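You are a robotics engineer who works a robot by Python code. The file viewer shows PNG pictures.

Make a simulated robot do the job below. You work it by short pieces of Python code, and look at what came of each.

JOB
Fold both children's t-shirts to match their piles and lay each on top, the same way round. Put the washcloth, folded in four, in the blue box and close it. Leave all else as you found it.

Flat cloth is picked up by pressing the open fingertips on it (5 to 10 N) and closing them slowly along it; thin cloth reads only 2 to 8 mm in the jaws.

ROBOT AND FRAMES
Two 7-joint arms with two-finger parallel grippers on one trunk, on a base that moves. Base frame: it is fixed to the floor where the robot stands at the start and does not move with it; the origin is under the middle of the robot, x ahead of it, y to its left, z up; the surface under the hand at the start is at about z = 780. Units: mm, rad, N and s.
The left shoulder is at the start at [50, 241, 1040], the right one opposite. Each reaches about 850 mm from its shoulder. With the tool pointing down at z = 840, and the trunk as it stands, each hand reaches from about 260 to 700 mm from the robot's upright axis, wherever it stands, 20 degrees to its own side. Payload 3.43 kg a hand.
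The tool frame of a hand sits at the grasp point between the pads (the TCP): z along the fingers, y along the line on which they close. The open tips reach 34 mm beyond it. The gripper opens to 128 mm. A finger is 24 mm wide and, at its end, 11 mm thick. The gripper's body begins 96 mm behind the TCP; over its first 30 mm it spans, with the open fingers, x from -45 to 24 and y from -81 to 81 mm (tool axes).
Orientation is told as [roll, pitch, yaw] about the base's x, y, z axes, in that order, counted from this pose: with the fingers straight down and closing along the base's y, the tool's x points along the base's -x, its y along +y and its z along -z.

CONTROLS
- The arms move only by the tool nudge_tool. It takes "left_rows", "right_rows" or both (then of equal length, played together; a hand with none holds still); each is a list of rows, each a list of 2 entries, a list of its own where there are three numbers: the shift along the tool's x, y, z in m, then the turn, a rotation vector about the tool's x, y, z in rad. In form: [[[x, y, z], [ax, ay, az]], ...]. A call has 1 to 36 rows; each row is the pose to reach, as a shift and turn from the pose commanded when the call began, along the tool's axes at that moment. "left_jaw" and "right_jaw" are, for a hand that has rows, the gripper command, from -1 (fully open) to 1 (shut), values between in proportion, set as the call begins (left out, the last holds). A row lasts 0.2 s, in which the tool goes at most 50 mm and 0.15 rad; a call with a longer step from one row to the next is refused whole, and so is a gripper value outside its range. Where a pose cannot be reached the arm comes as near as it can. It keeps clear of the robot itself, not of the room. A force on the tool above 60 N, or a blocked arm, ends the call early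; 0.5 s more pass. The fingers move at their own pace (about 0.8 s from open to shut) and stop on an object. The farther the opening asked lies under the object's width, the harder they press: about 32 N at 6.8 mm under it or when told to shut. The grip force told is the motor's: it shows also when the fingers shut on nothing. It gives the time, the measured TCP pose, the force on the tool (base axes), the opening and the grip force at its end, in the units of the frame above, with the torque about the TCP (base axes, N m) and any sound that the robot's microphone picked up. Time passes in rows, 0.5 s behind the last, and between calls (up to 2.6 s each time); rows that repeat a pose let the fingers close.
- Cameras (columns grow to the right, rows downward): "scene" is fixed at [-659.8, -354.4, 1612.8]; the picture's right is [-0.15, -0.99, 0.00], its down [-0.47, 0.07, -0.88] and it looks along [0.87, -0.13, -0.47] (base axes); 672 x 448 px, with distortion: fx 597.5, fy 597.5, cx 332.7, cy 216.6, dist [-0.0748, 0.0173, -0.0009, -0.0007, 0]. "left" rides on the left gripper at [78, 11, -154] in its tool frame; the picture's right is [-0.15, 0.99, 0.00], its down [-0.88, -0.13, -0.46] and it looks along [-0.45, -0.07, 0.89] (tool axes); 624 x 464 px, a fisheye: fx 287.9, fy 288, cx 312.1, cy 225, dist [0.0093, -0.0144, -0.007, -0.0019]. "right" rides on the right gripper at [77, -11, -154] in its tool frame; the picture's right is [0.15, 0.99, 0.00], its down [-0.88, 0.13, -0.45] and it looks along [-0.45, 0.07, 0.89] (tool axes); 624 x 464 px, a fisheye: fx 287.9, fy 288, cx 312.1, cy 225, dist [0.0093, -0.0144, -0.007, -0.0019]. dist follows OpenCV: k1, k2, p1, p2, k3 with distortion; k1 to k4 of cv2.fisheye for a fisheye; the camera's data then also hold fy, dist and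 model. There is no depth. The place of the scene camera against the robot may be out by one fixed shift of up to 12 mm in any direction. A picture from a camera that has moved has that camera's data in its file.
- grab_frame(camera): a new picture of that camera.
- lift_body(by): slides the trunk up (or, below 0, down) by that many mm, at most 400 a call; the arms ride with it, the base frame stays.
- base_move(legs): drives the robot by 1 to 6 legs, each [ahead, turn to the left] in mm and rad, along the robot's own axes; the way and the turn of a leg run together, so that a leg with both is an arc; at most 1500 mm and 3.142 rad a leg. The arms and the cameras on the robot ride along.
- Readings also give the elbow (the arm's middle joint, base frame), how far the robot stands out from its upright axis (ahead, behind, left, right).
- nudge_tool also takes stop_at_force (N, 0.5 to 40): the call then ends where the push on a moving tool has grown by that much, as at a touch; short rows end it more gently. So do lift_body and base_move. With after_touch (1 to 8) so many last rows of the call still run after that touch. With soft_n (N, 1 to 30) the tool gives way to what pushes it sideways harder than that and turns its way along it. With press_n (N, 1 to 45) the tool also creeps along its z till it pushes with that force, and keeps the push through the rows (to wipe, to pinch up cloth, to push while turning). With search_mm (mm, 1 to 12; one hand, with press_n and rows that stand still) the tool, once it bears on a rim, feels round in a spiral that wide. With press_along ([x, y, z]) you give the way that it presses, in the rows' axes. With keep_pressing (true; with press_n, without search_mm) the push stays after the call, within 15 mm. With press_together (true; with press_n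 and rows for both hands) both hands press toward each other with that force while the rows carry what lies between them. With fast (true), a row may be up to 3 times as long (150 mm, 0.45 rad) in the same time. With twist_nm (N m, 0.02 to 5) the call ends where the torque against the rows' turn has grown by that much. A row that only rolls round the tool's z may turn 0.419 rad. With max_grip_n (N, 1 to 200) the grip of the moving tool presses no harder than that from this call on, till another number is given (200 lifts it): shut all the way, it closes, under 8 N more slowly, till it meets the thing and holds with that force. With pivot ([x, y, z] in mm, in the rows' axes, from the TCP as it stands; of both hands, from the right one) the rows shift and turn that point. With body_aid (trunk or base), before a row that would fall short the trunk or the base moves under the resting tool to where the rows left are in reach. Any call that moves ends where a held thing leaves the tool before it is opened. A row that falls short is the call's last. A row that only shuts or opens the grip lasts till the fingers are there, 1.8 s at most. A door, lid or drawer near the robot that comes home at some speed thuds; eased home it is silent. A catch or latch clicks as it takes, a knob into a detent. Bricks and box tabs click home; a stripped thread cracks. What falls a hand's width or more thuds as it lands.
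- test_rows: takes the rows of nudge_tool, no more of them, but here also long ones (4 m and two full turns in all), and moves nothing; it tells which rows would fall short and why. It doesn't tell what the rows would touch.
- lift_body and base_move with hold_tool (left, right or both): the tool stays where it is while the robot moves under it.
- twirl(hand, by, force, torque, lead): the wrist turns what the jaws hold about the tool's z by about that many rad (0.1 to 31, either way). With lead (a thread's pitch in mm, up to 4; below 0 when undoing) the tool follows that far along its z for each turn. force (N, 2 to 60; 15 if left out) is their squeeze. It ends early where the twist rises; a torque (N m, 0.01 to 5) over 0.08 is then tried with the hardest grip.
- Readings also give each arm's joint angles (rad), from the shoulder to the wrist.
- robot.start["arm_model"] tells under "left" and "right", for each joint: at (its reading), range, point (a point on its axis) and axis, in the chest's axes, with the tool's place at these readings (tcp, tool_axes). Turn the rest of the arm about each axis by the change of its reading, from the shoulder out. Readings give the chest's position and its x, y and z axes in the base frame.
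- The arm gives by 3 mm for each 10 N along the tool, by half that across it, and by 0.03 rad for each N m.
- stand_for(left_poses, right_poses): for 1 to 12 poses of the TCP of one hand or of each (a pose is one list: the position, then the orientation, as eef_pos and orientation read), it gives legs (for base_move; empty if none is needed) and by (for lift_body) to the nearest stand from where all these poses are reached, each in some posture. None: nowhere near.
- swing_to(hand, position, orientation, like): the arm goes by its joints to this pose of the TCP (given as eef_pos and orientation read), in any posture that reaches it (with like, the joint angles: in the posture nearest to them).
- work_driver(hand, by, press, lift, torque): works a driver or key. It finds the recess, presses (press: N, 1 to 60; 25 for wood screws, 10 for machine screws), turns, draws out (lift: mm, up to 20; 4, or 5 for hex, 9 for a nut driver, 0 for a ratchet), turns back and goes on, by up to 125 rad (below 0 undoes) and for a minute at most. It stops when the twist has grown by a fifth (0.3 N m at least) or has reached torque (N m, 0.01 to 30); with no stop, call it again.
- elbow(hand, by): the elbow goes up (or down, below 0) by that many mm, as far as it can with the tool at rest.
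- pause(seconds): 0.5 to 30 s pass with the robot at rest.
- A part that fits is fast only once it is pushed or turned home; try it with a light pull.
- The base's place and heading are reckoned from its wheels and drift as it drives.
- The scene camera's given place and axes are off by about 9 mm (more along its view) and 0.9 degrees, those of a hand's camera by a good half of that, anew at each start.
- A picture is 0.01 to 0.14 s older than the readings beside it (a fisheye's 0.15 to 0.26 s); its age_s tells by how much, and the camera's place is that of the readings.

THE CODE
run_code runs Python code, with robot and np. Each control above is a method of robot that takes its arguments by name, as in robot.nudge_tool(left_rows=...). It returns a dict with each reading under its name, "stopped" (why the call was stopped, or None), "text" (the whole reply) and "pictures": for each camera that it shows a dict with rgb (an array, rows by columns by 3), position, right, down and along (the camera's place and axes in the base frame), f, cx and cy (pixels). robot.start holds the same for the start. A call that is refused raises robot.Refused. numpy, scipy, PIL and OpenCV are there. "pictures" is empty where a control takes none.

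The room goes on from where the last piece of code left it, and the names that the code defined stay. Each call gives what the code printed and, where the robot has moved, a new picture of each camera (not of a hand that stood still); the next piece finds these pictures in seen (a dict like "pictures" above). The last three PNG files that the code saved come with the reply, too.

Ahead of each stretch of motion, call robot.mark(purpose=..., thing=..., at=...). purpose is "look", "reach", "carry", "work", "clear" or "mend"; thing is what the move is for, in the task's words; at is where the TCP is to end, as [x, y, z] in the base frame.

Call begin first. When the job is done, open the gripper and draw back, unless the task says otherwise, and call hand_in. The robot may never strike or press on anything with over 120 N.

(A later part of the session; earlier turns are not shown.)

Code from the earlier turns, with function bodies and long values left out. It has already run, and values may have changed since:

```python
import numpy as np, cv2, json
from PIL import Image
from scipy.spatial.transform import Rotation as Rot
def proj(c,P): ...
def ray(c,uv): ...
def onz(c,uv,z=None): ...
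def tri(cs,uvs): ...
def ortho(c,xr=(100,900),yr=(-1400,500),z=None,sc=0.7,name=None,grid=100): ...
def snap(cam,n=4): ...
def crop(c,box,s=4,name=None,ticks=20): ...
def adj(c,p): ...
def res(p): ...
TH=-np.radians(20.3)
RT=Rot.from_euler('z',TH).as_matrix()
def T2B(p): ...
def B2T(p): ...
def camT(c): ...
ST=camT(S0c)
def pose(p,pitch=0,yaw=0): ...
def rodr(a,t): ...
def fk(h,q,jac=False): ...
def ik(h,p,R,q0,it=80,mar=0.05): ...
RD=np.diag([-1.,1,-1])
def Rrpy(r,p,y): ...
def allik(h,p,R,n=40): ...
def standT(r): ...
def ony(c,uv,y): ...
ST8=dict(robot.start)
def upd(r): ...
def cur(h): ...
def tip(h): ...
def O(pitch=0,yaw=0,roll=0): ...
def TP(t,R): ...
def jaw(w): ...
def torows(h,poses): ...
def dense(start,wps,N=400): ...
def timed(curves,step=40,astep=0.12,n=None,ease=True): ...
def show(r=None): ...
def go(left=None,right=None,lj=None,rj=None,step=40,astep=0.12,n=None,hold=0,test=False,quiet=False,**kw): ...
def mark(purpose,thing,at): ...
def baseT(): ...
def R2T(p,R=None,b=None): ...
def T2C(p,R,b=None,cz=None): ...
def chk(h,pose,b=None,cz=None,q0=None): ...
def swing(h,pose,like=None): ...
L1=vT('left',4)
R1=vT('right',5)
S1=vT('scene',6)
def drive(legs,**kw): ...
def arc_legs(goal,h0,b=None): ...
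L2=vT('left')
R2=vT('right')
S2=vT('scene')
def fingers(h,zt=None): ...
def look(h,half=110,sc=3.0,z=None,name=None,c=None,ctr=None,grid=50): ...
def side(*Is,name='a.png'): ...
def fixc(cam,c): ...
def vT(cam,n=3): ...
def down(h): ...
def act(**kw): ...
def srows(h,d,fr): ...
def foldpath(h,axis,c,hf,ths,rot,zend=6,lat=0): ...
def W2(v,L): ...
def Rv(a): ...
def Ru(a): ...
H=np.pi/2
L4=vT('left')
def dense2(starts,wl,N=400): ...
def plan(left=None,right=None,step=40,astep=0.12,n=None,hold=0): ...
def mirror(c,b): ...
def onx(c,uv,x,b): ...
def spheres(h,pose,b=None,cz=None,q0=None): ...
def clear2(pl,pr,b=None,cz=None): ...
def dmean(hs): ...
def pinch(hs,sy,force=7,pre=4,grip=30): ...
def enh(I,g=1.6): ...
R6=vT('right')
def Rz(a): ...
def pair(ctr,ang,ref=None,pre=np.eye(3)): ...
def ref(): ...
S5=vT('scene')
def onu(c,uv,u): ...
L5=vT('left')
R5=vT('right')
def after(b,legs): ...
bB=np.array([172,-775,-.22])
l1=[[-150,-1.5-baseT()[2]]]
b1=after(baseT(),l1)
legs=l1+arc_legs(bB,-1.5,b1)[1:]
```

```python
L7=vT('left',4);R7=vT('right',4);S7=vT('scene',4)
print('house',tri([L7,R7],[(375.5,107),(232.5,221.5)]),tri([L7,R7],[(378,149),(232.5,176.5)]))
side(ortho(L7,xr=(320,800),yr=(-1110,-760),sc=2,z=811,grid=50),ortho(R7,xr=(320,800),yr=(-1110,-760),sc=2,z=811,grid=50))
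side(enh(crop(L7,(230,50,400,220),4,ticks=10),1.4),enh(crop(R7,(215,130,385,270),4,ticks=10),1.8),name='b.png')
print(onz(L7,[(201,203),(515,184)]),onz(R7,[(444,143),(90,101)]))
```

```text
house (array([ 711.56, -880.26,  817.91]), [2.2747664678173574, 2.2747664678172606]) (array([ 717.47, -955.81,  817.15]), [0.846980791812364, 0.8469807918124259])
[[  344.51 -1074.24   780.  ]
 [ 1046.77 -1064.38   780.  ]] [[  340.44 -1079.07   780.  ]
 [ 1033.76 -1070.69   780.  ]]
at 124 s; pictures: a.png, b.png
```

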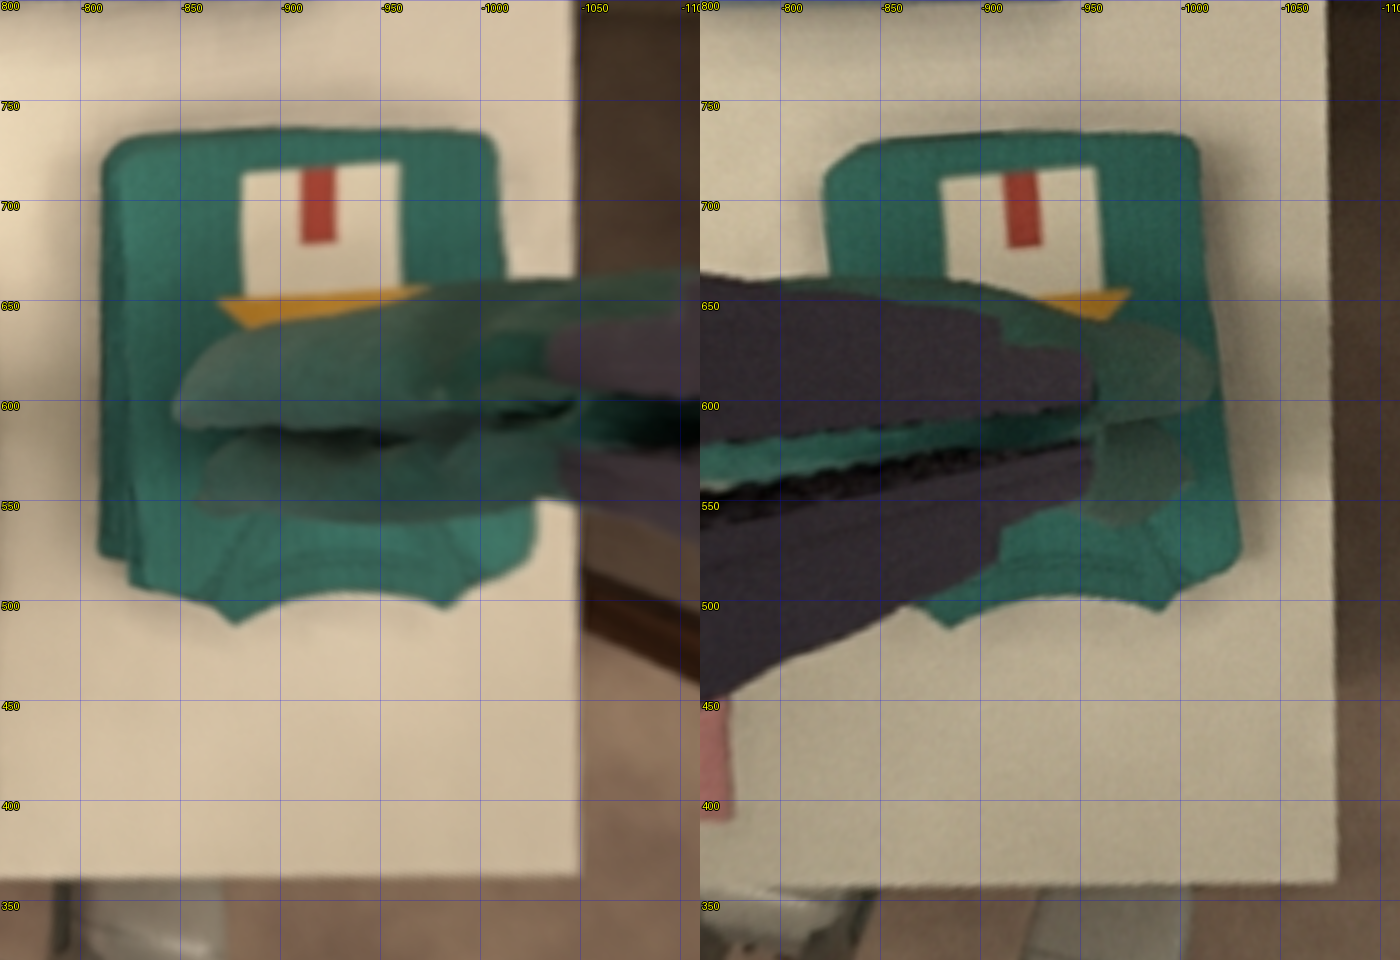

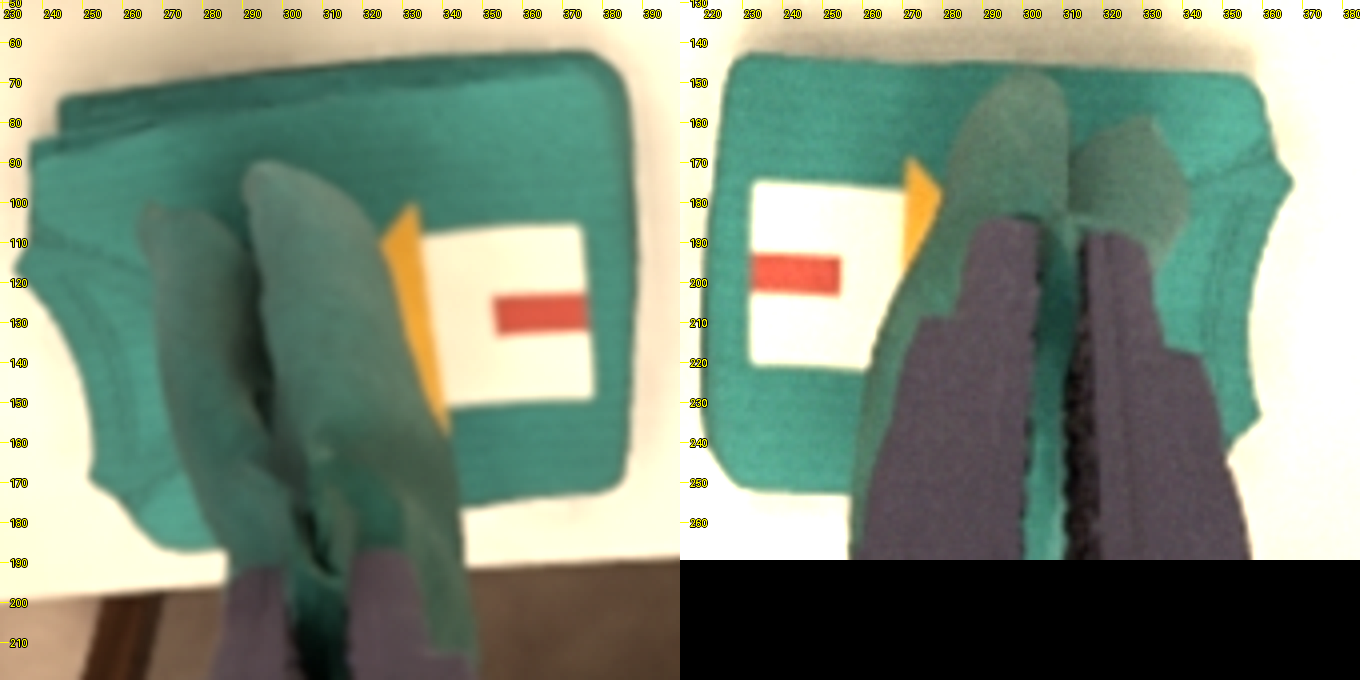

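```python
REF=ref();print(REF[0],REF[2])
def lay(u,z,f,ang=.075):
    v=-912-7+(u-733)*.065
    l,r=pair([u,v,z],ang,REF)
    tl=l[0]+34*l[1][:,2];tr=r[0]+34*r[1][:,2];tl[2]=tr[2]=z
    return TP(tl,l[1]),TP(tr,Ru(.16*f)@r[1])
W=[lay(575,1062,.2),lay(528,1034,.3),lay(548,1000,.4),lay(606,940,.6),lay(665,880,.8),lay(703,832,1)]
for a_,b_ in W:print(clear2(a_,b_))
print(W[-1][1][1][:,2])
WL=[w[0] for w in W];WR=[w[1] for w in W]
go(WL,WR,step=20,test=True)
```

```text
[ 631.66 -846.45 1081.72] [ 627.84 -992.82 1079.72]
clear 78 (14,31) L [ 2.2   0.43 -1.55  1.46  2.25 -1.61 -0.08] 0 R [ 2.29  0.24 -1.8   1.14  2.16 -1.96 -1.02] 0 lowest 1161
clear 81 (14,31) L [ 2.2   0.48 -1.54  1.69  2.25 -1.5   0.07] 0 R [ 2.21  0.41 -1.62  1.46  2.11 -1.96 -0.8 ] 0 lowest 1146
clear 83 (29,14) L [ 2.14  0.5  -1.58  1.71  2.19 -1.45  0.03] 0 R [ 2.14  0.41 -1.65  1.46  2.06 -1.89 -0.82] 0 lowest 1112
clear 88 (29,14) L [ 2.01  0.51 -1.67  1.64  2.08 -1.38 -0.11] 0 R [ 2.01  0.32 -1.72  1.3   1.97 -1.77 -0.94] 0 lowest 1052
clear 92 (29,14) L [ 1.88  0.49 -1.72  1.48  2.01 -1.33 -0.28] 0 R [ 1.88  0.19 -1.78  1.03  1.91 -1.68 -1.09] 0 lowest 992
clear 97 (29,14) L [ 1.78  0.45 -1.76  1.33  1.97 -1.29 -0.4 ] 0 R [ 1.77  0.08 -1.81  0.77  1.89 -1.62 -1.24] 0 lowest 944
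[-0.07 -0.   -1.  ]
22 rows: every row is in reach
at 124 s; pictures: scene
```

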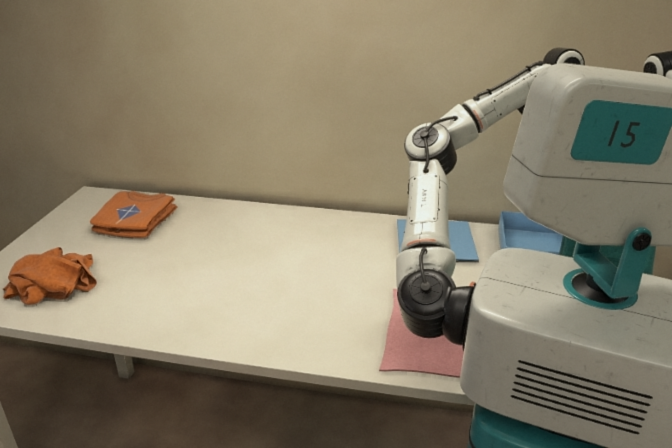

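```python
mark('carry','green t-shirt',WL[-1][0])
r=go(WL[:4],WR[:4],step=20)
L8=vT('left');R8=vT('right')
side(ortho(L8,xr=(420,800),yr=(-1110,-760),sc=2,z=820,grid=50),ortho(R8,xr=(420,800),yr=(-1110,-760),sc=2,z=820,grid=50))
```

```text
> left joints allow a turn about the tool's z of: [2.967, -3.491]
  > right joints allow a turn about the tool's z of: [4.189, -2.094]
left tip [ 602.7 -853.7  939.9] rpy [-0.1  -0.29 -1.44] w 8.2 g 16.6 F [-0.5 -1.5 -0.3] q [ 1.89  0.52 -1.5   1.64  1.98 -1.49 -0.06]
right tip [  609.8 -1000.6   939.8] rpy [0.07 0.06 1.68] w 6.6 g 24.1 F [ 0.5  0.6 -0.5] q [ 2.21  0.26 -2.05  1.3   2.22 -1.59 -1.04]
base [ 154. -783.] -0.231 chest z 1042.6 t 127.1
at 127 s; pictures: scene, right, left, a.png
```

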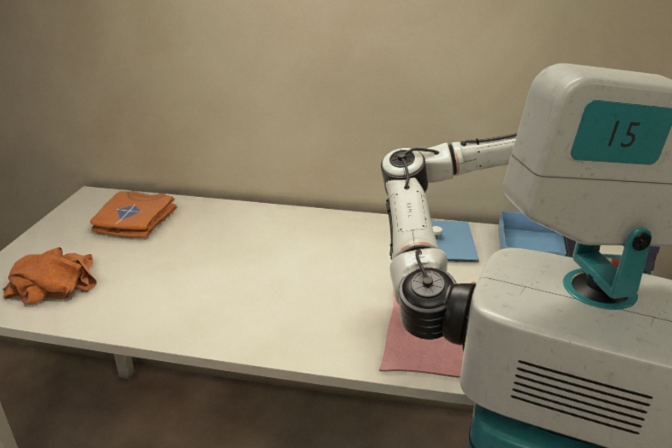

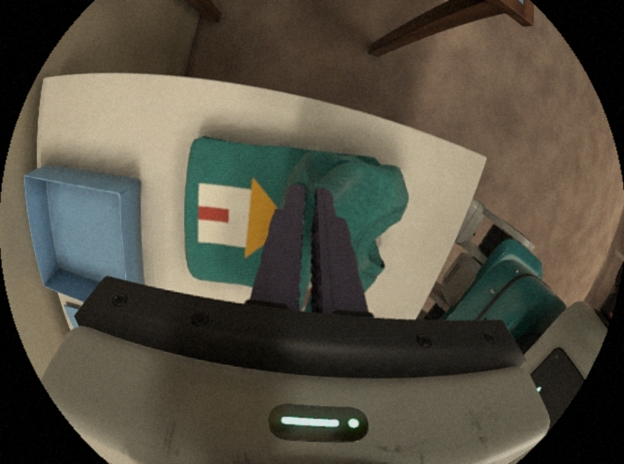

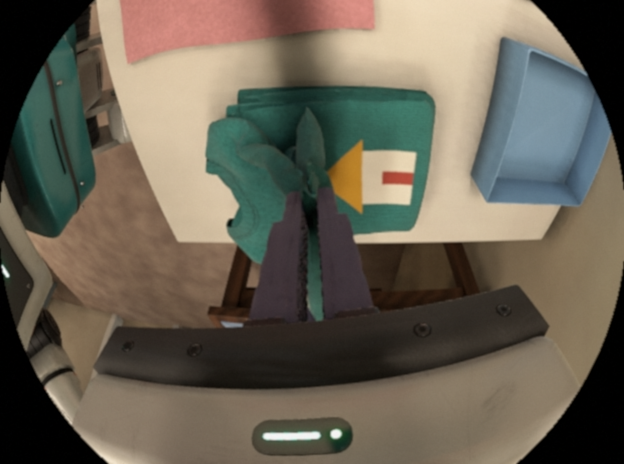

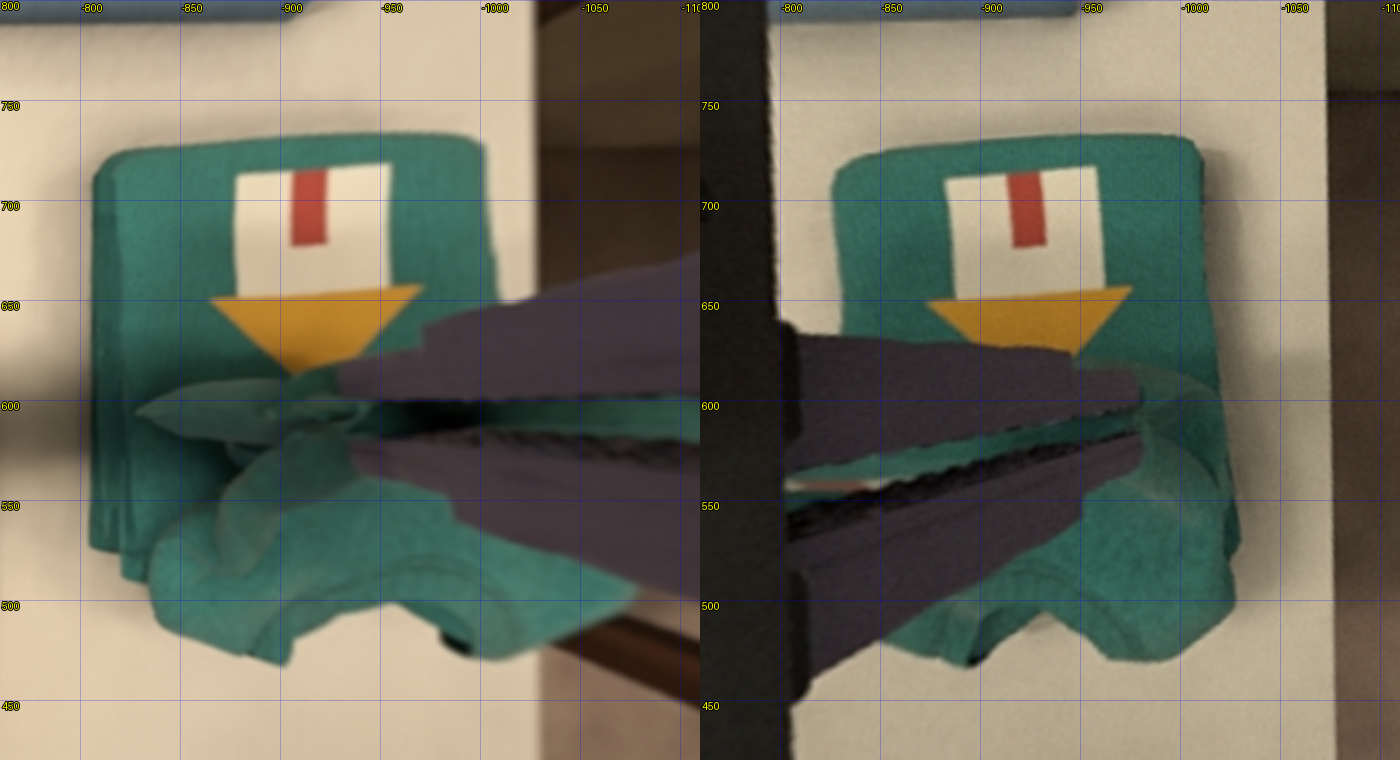

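```python
L8=vT('left',6);R8=vT('right',6)
side(enh(crop(L8,(195,80,345,270),5,ticks=10),1.7),enh(crop(R8,(280,135,420,300),5,ticks=10),2.2))
```

```text
at 127 s; pictures: a.png
```

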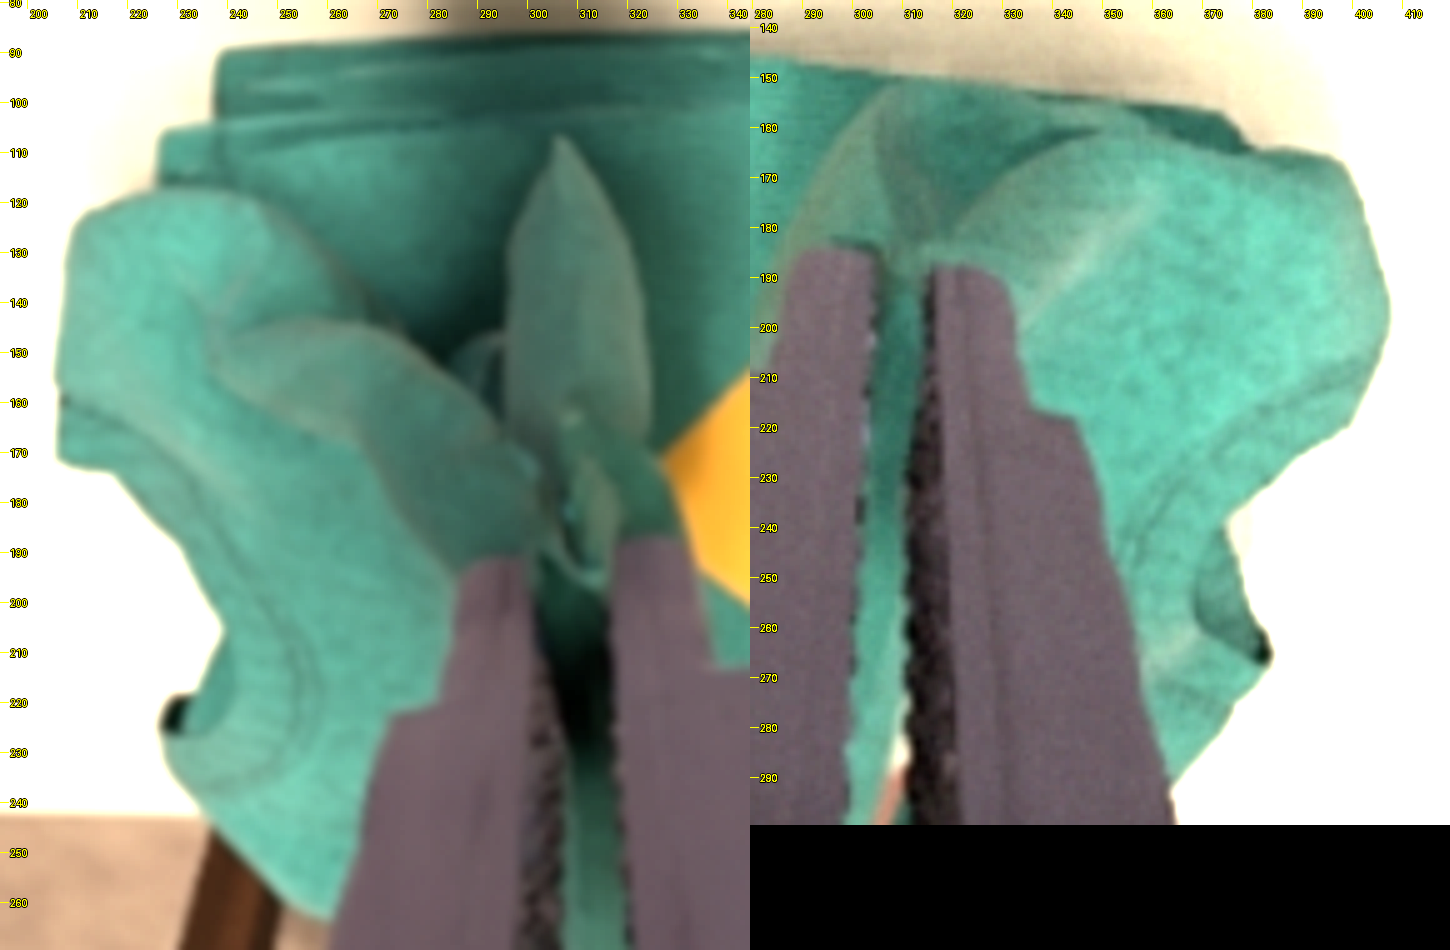

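```python
W=[lay(672,885,.8),lay(706,842,.95),lay(709,830,1)]
WL=[w[0] for w in W];WR=[w[1] for w in W]
r=go(WL,WR,step=20)
L8=vT('left',4);R8=vT('right',4)
side(ortho(L8,xr=(420,800),yr=(-1110,-760),sc=2,z=825,grid=50),ortho(R8,xr=(420,800),yr=(-1110,-760),sc=2,z=825,grid=50))
```

```text
> left joints allow a turn about the tool's z of: [2.618, -3.491]
  > right joints allow a turn about the tool's z of: [4.363, -1.745]
left tip [ 705.2 -846.9  832.3] rpy [-0.1  -0.3  -1.44] w 8.2 g 16.3 F [-1.4  0.3  4.9] q [ 1.67  0.46 -1.59  1.31  1.85 -1.38 -0.39]
right tip [ 712.  -992.9  831.4] rpy [ 0.07 -0.01  1.68] w 6.6 g 24.5 F [0.3 0.6 4.6] q [ 1.84  0.01 -2.06  0.7   2.14 -1.54 -1.31]
base [ 154. -783.] -0.231 chest z 1042.8 t 129.8
at 130 s; pictures: scene, right, left, a.png
```

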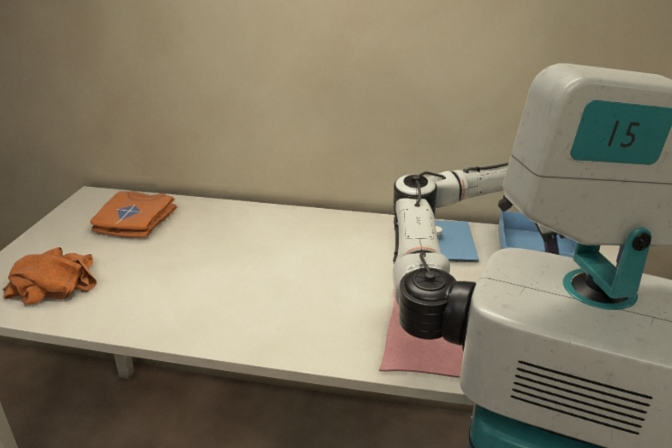

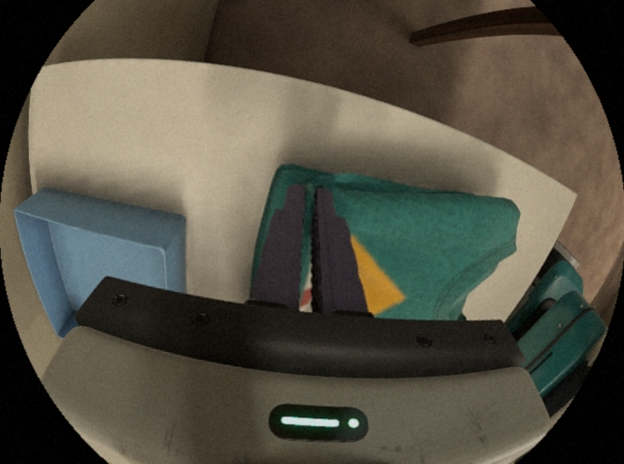

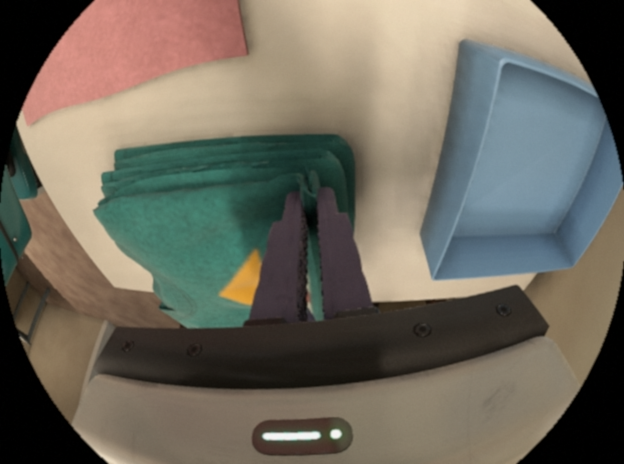

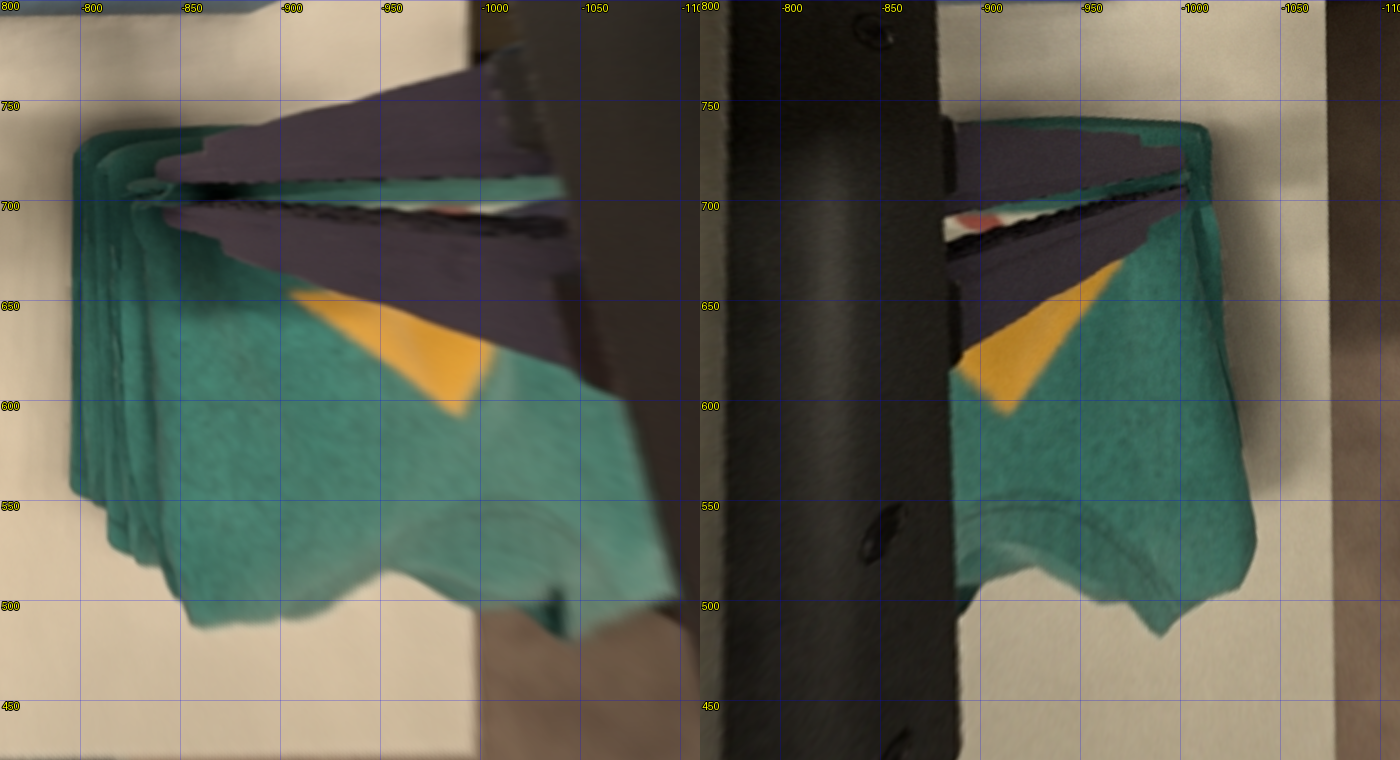

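```python
def release(hs,w,d,up,n_up=5):
    "open, easing by d, then rise to the waypoints up"
    a={}
    for h in hs:
        p,R=cur(h);poses=[(p+np.array([0,0,4.])+np.array(d,float)*f,R) for f in(0.1,.5,.9,1)]
        a[h]=poses
    cv=[dense(a[h][-1],up[h]) for h in hs];seq=timed(cv,35,.12)
    kw={}
    for h,s in zip(hs,seq): kw[h+'_rows']=torows(h,a[h]+s);kw[h+'_jaw']=jaw(w)
    return act(**kw)
tl=tip('left');tr=tip('right')
up={'left':[TP(tl+[10,0,50],cur('left')[1]),TP([650,-800,950],O(-.25,-1.1))],'right':[TP(tr+[10,0,50],cur('right')[1]),TP([640,-1060,950],O(-.2,1.2))]}
print(clear2(up['left'][-1],up['right'][-1]))
mark('clear','green t-shirt',up['left'][-1][0])
r=release(['left','right'],42,[12,0,0],up)
L8=vT('left',4);R8=vT('right',4)
side(ortho(L8,xr=(420,800),yr=(-1110,-760),sc=2,z=835,grid=50),ortho(R8,xr=(420,800),yr=(-1110,-760),sc=2,z=835,grid=50))
```

```text
clear 181 (14,29) L [ 2.12  0.59 -1.77  1.67  1.99 -1.4   0.19] 0 R [ 2.    0.58 -1.72  1.3   2.03 -1.6  -0.69] 0 lowest 1070
  > left joints allow a turn about the tool's z of: [3.142, -3.142]
  > right joints allow a turn about the tool's z of: [4.014, -2.269]
left tip [ 650.1 -800.7  947.5] rpy [ 0.   -0.25 -1.1 ] w 42.1 g 0.1 F [ 0.4 -1.1  0.9] q [ 1.98  0.61 -1.58  1.68  1.87 -1.51  0.24]
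right tip [  640.2 -1059.8   949.2] rpy [ 0.  -0.2  1.2] w 41.7 g 0.1 F [ 1.1  0.6 -0.8] q [ 2.2   0.52 -2.06  1.3   2.27 -1.45 -0.79]
base [ 154. -783.] -0.231 chest z 1041.8 t 132.7
at 133 s; pictures: scene, right, left, a.png
```

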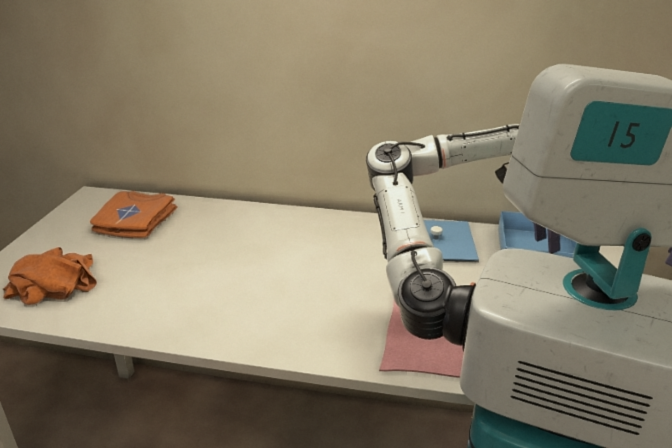

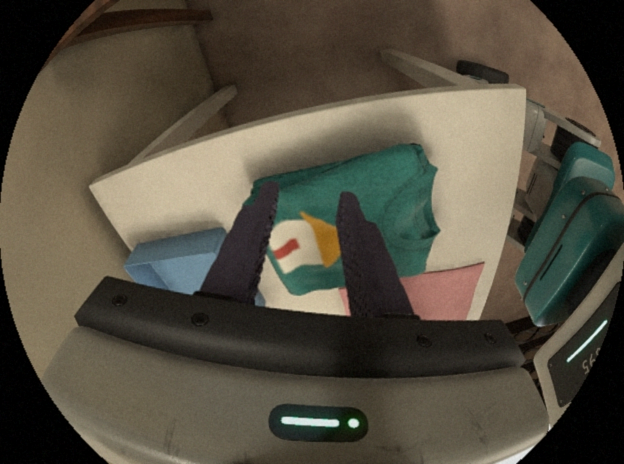

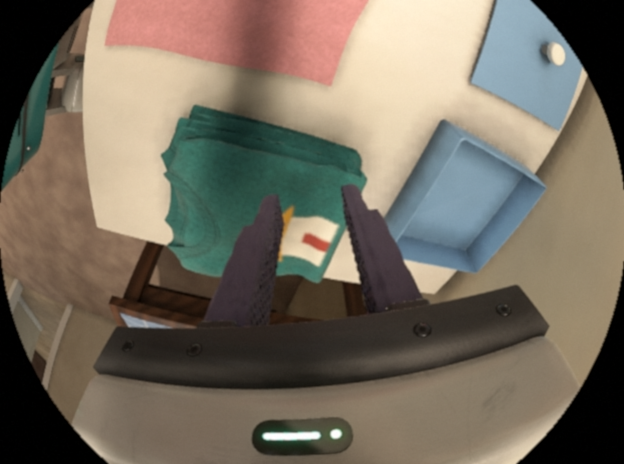

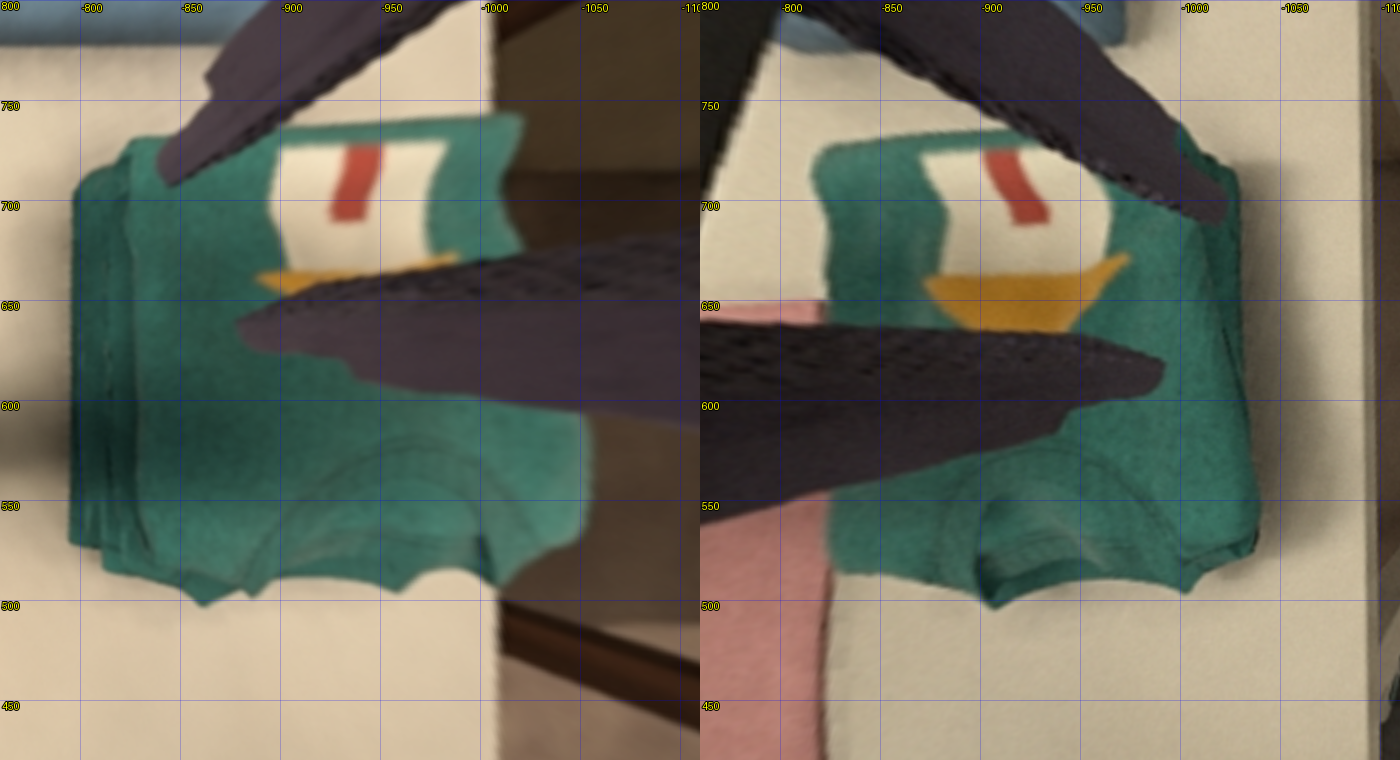

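```python
side(enh(crop(L8,(150,95,380,295),3,ticks=10),1.4),enh(crop(R8,(230,130,450,305),3,ticks=10),1.8))
def stereo(c1,c2,xr,yr,zs,win=9,sc=1.0):
    best=None
    g=lambda c,z:cv2.GaussianBlur(np.asarray(ortho(c,xr,yr,z,sc,grid=0)).astype(np.float32),(0,0),1.0)
    cost=[]
    for z in zs:
        a=g(c1,z);b=g(c2,z)
        a=a/(cv2.blur(a,(31,31))+8);b=b/(cv2.blur(b,(31,31))+8)
        cost.append(cv2.blur(((a-b)**2).sum(-1),(win,win)))
    return np.array(zs)[np.argmin(cost,0)]
print(tri([L8,R8],[(291.5,205.5),(337,266)]),tri([L8,R8],[(305.5,232),(299,245)]),tri([L8,R8],[(339,223),(279,273)]))
```

```text
(array([ 650.29, -880.15,  845.42]), [7.739323426947652, 7.739323426947623]) (array([ 687.81, -922.43,  836.72]), [1.329832372336087, 1.3298323723361831]) (array([ 721.87, -887.58,  848.35]), [1.9569941387024172, 1.956994138702505])
at 133 s; pictures: a.png
```

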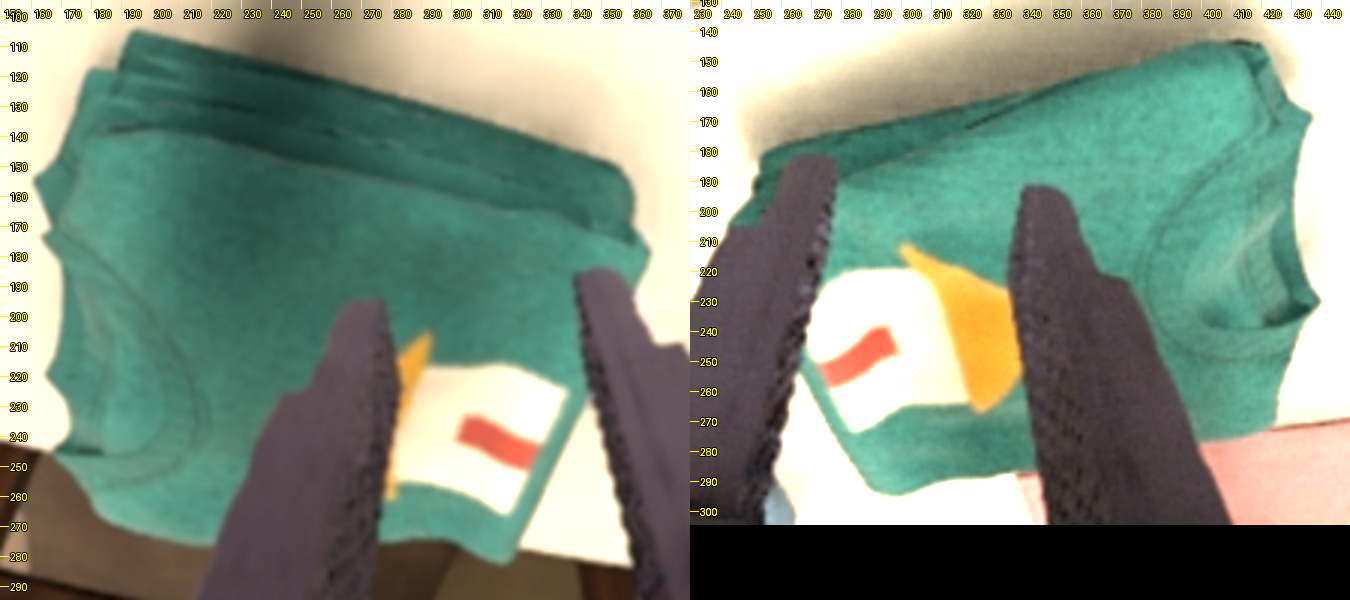

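```python
bC=np.array([150,40,0.05])
l1=[[-150,1.45-baseT()[2]]];b1=after(baseT(),l1)
legs=l1+arc_legs(bC,1.45,b1)[1:];print(b1,legs,after(baseT(),legs))
print([T2C(*cur(h))[0] for h in('left','right')],ST8['stands out'])
```

```text
[  45.35 -858.9     1.45] [[-150, np.float64(1.680698161845151)], [np.float64(910.2196240197767), 0], [np.float64(-7.4775867568560495), np.float64(-1.4)]] [150.    40.     0.05]
[array([481.26, 102.26, -61.4 ]), array([ 535.37, -165.24,  -59.3 ])] [600.0, 280.0, 460.0, 450.0]
at 133 s; pictures: none, as the robot has not moved
```

```python
l1=[[-150,1.55-baseT()[2]]];b1=after(baseT(),l1)
legs=l1+arc_legs(bC,1.55,b1)[1:];print(b1,legs)
mark('reach','orange t-shirt',R2T([481,102,980],b=bC))
r=drive(legs)
L9=vT('left',4);R9=vT('right',4);S9=vT('scene',4)
ortho(L9,xr=(300,1080),yr=(-100,650),sc=1.3,name='a.png')
```

```text
[  50.88 -863.02    1.55] [[-150, np.float64(1.7806981618451512)], [np.float64(818.6647087896964), 0], [np.float64(129.65640818696974), np.float64(-1.5)]]
left tip [636.8 144.5 947.8] rpy [ 0.   -0.25 -0.83] w 42.1 g 0.0 F [ 0.2 -1.2  1.6] q [ 1.98  0.61 -1.58  1.68  1.87 -1.51  0.23]
right tip [ 695.7 -107.9  949.2] rpy [ 0.   -0.2   1.47] w 41.7 g 0.1 F [-0.5  0.5  0.2] q [ 2.2   0.52 -2.06  1.3   2.26 -1.45 -0.79]
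base [152.  30.] 0.035 chest z 1041.8 t 145.0
at 145 s; pictures: scene, right, left, a.png
```

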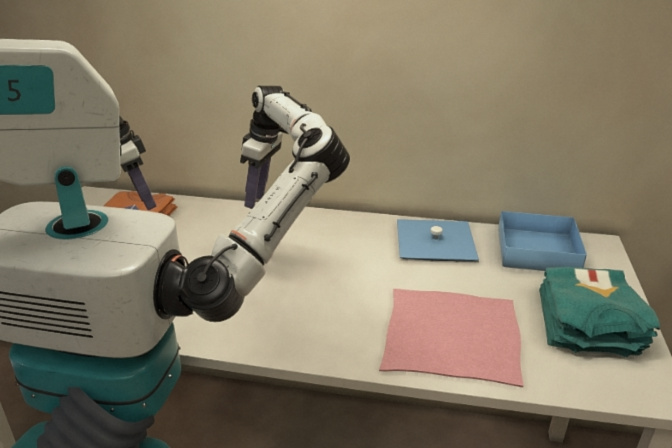

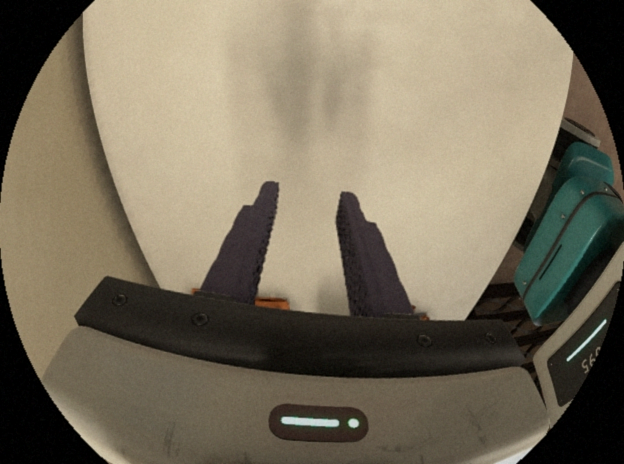

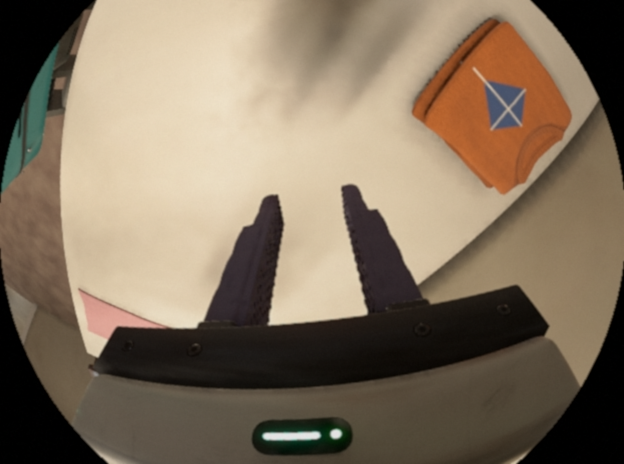

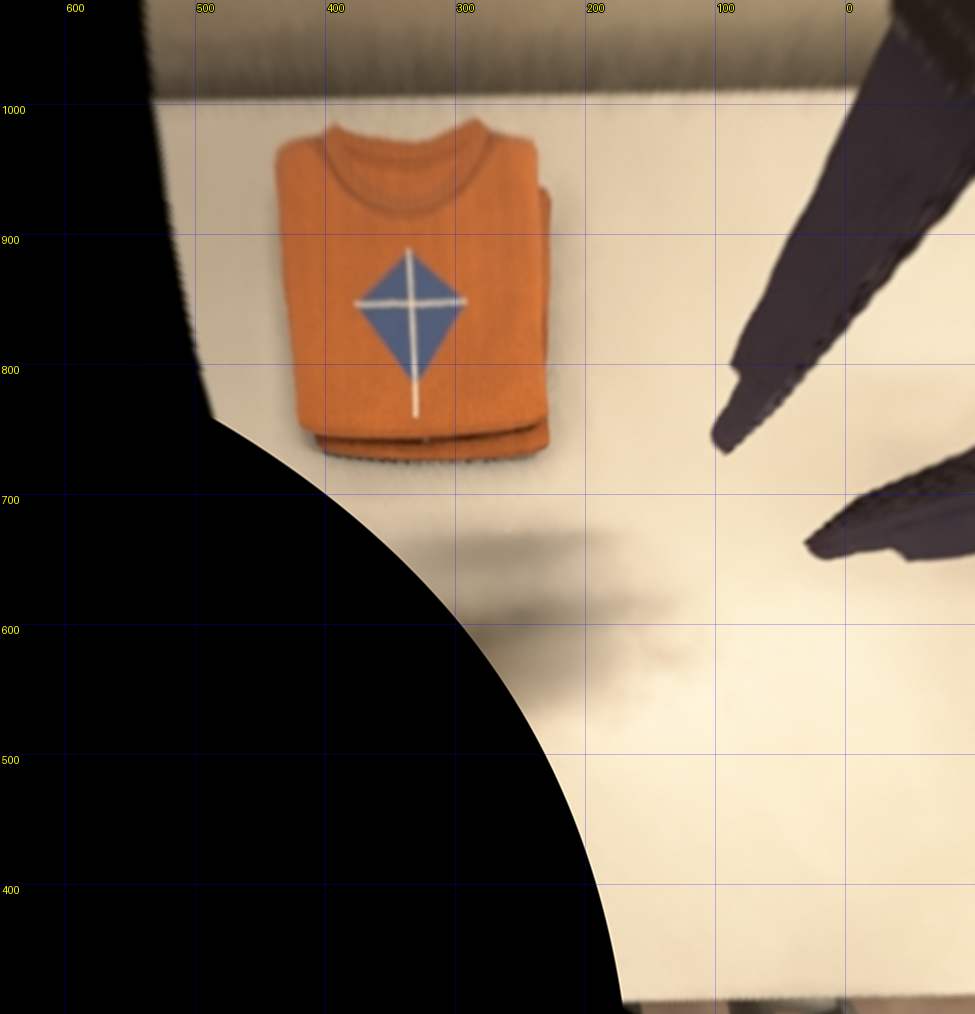

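```python
SCAM={k:v for k,v in ST.items() if k!='rgb'}
OFF=np.zeros(3)
def T2B(p): return np.asarray(p,float)@RT.T+OFF
def B2T(p): return (np.asarray(p,float)-OFF)@RT
def camT(c):
    c=dict(c);c['position']=B2T(c['position'])
    for k in('right','down','along'): c[k]=c[k]@RT
    return c
def vT(cam,n=3):
    c=snap(cam,n)
    if cam=='scene': return dict(SCAM,rgb=c['rgb'])
    return camT(fixc(cam,c))
def show(r=None):
    if r is not None and r.get('stopped'): print('STOPPED:',r['stopped'])
    if r is not None:
        known=('time_s','left_','right_','trunk travel','robot x','stands out','chest ','left joints','right joints')
        for l in r['text'].split('\n'):
            if l.strip() and not l.startswith(known): print('  >',l)
    for h in('left','right'):
        p,R=cur(h);e=Rot.from_matrix(R@RD).as_euler('xyz')
        print(h,'tip',tip(h).round(1),'rpy',e,'w',ST8[h+'_grip_width'],'g',ST8[h+'_grasp_force'],'F',(np.array(ST8[h+'_contact_force'])@RT).round(1),'q',np.array(ST8[h+'_joint angles']),'elb',B2T(ST8[h+'_elbow']).round())
    print('base',baseT(),'chest z',ST8['chest position'][2],'t',ST8['time_s'])
def reframe(ang,t):
    "true table coords = Rz(ang)@old + t"
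    global TH,RT,OFF
    TH=TH-ang;RT=Rot.from_euler('z',TH).as_matrix();OFF=OFF-RT@np.array([t[0],t[1],0.])
def edge_pts(c,u0,vs,span=45,sign=1):
    out=[]
    for v in vs:
        us=np.arange(u0-span,u0+span,.5);uv=proj(c,np.stack([us,np.full_like(us,v),np.full_like(us,780.)],-1)).astype(np.float32)
        if uv.min()<3 or uv[:,0].max()>620 or uv[:,1].max()>460: continue
        g=cv2.remap(c['rgb'],uv[None,:,0],uv[None,:,1],cv2.INTER_LINEAR)[0].astype(float).sum(1)
        d=np.convolve(g,[1,1,1,0,-1,-1,-1],'same')[5:-5]*sign
        if d.max()>120: out.append((us[5+d.argmax()],v))
    return np.array(out)
print(edge_pts(L9,311,range(-600,200,100)).T,edge_pts(R9,311,range(-300,300,100)).T)
print(edge_pts(L9,1008,range(0,550,100),sign=-1).T,edge_pts(R9,1008,range(-300,300,100),sign=-1).T)
print('cloth corner',onz(L9,[(79,289)],781))
for z in(805,812,820): print(z,onz(L9,[(473,68.5),(508,109),(522,126.5)],z)[:,:2].round().tolist(),onz(S2,[(116,222.5),(128,210.5),(134,204)],z)[:,:2].round().tolist())
print('kite',tri([R1,L2],[(345.5,303.5),(543.5,170)]),tri([R1,S1],[(345.5,303.5),(128,210.5)]))
```

```text
[[ 325.5  321.5  322.   318.5  318.   316.   313.   312. ]
 [-600.  -500.  -400.  -300.  -200.  -100.     0.   100. ]] [[ 321.   318.   315.   312.5  309.5  307. ]
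 [-300.  -200.  -100.     0.   100.   200. ]]
[[1012.  1009.5 1008.  1005.5 1004.5 1003. ]
 [   0.   100.   200.   300.   400.   500. ]] [[1016.  1012.5 1008.5 1005.  1001. ]
 [-200.  -100.     0.   100.   200. ]]
cloth corner [[ 355.63 -481.91  781.  ]]
805 [[746.0, 323.0], [826.0, 327.0], [866.0, 329.0]] [[786.0, 316.0], [859.0, 317.0], [901.0, 319.0]]
812 [[742.0, 321.0], [820.0, 325.0], [859.0, 327.0]] [[775.0, 309.0], [847.0, 310.0], [888.0, 312.0]]
820 [[737.0, 319.0], [813.0, 322.0], [851.0, 325.0]] [[762.0, 300.0], [834.0, 301.0], [875.0, 303.0]]
kite (array([818.14, 282.76, 837.82]), [3.4787455199837627, 3.478745519983599]) (array([861.79, 318.13, 802.42]), [1.2844520959144086, 1.2844520959142742])
at 145 s; pictures: none, as the robot has not moved
```

```python
reframe(-0.023,(24.5,6));print(baseT())
WL=[TP([640,250,945],O(-.1,-.4)),TP([600,340,925],O(0,0))]
print(chk('left',WL[-1]))
mark('reach','orange t-shirt',WL[-1][0])
r=go(WL,lj=60)
La=vT('left',6)
ortho(La,xr=(380,700),yr=(180,520),sc=3.2,z=810,name='a.png',grid=50)
```

```text
[177.02  32.66   0.01]
(array([ 2.29,  0.99, -2.01,  1.8 ,  1.98, -1.67,  0.73]), np.float64(0.0), np.float64(0.0), array([195., 490., 116.]))
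left tip [599.7 340.2 924.7] rpy [-0.  0. -0.] w 60.1 g 0.0 F [ 1.7 -0.9  1.5] q [ 2.09  1.03 -1.73  1.8   1.9  -1.78  0.78] elb [ 380.  532. 1126.]
right tip [ 717.4 -118.2  949.2] rpy [ 0.   -0.2   1.44] w 41.7 g 0.0 F [0.7 0.4 1. ] q [ 2.2   0.52 -2.06  1.29  2.27 -1.45 -0.79] elb [ 465. -342. 1197.]
base [177.05  32.57   0.01] chest z 1041.2 t 147.5
at 147 s; pictures: scene, left, a.png
```

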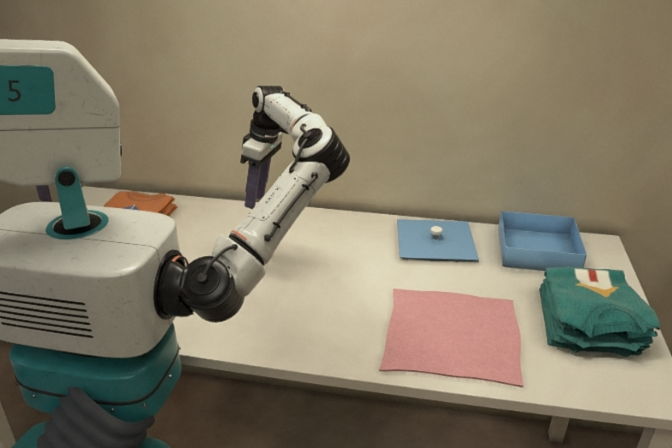

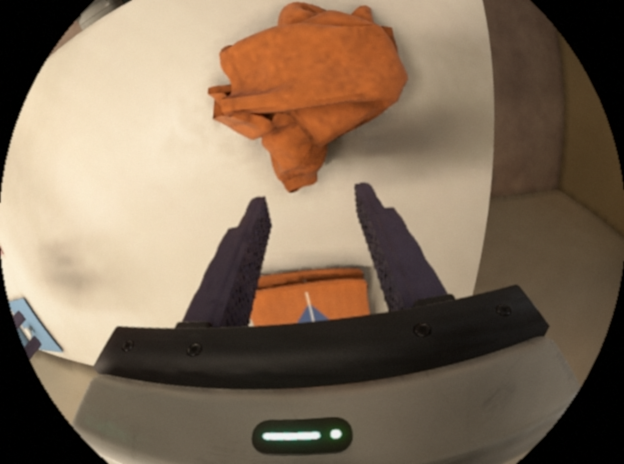

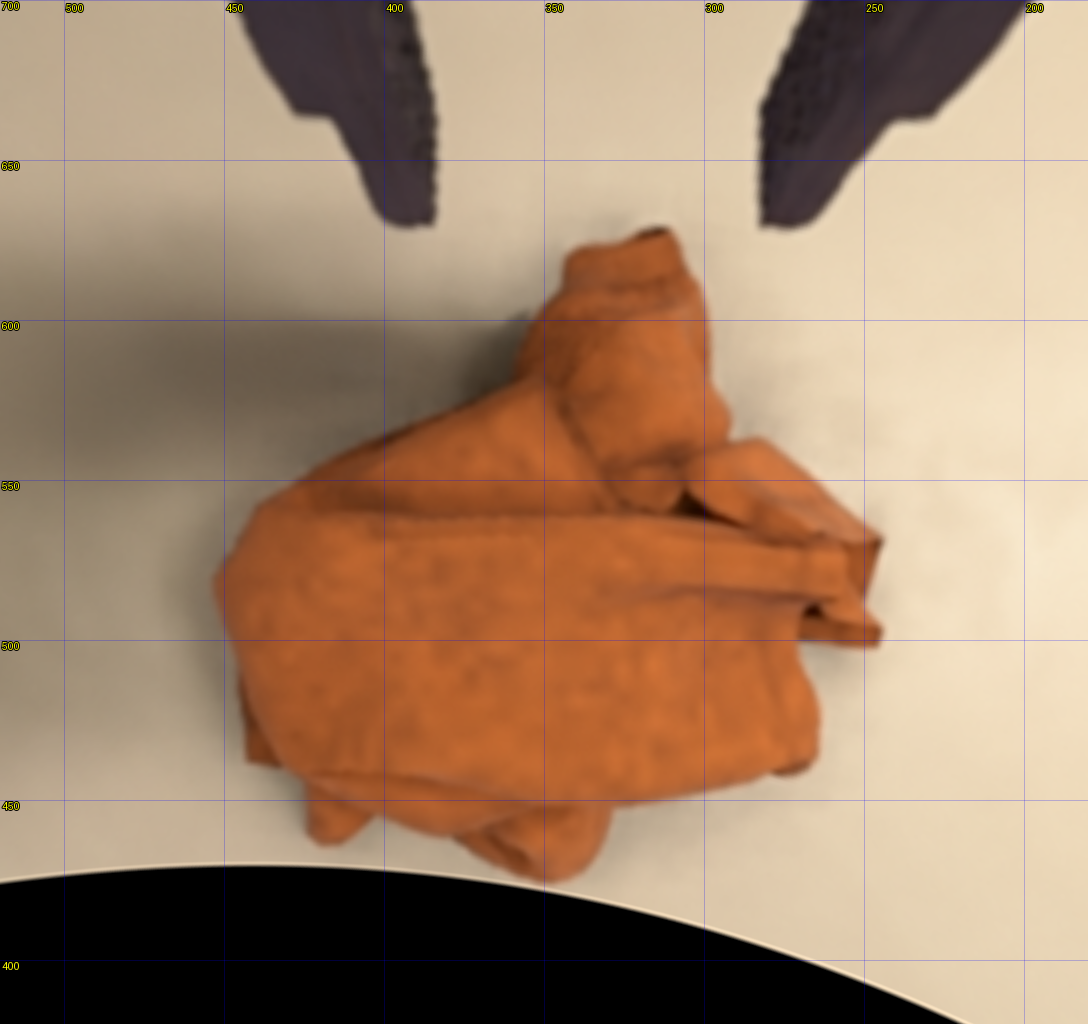

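```python
def sharp(I,g=1.3,amt=1.2,s=6):
    a=np.asarray(I).astype(np.float32);b=cv2.GaussianBlur(a,(0,0),s);return Image.fromarray(np.clip((a+amt*(a-b))*g,0,255).astype(np.uint8))
sharp(crop(La,(195,0,420,200),5,ticks=10),s=10).save('a.png')
side(sharp(crop(R1,(420,155,540,265),6,ticks=10),s=10),sharp(crop(L1,(180,80,360,225),4,ticks=10),s=8),name='b.png')
side(sharp(crop(S7,(0,235,110,315),7,ticks=10),s=10),sharp(crop(L5 if False else R6,(0,0,10,10),1)),name='c.png')
```

```text
at 147 s; pictures: a.png, b.png, c.png
```

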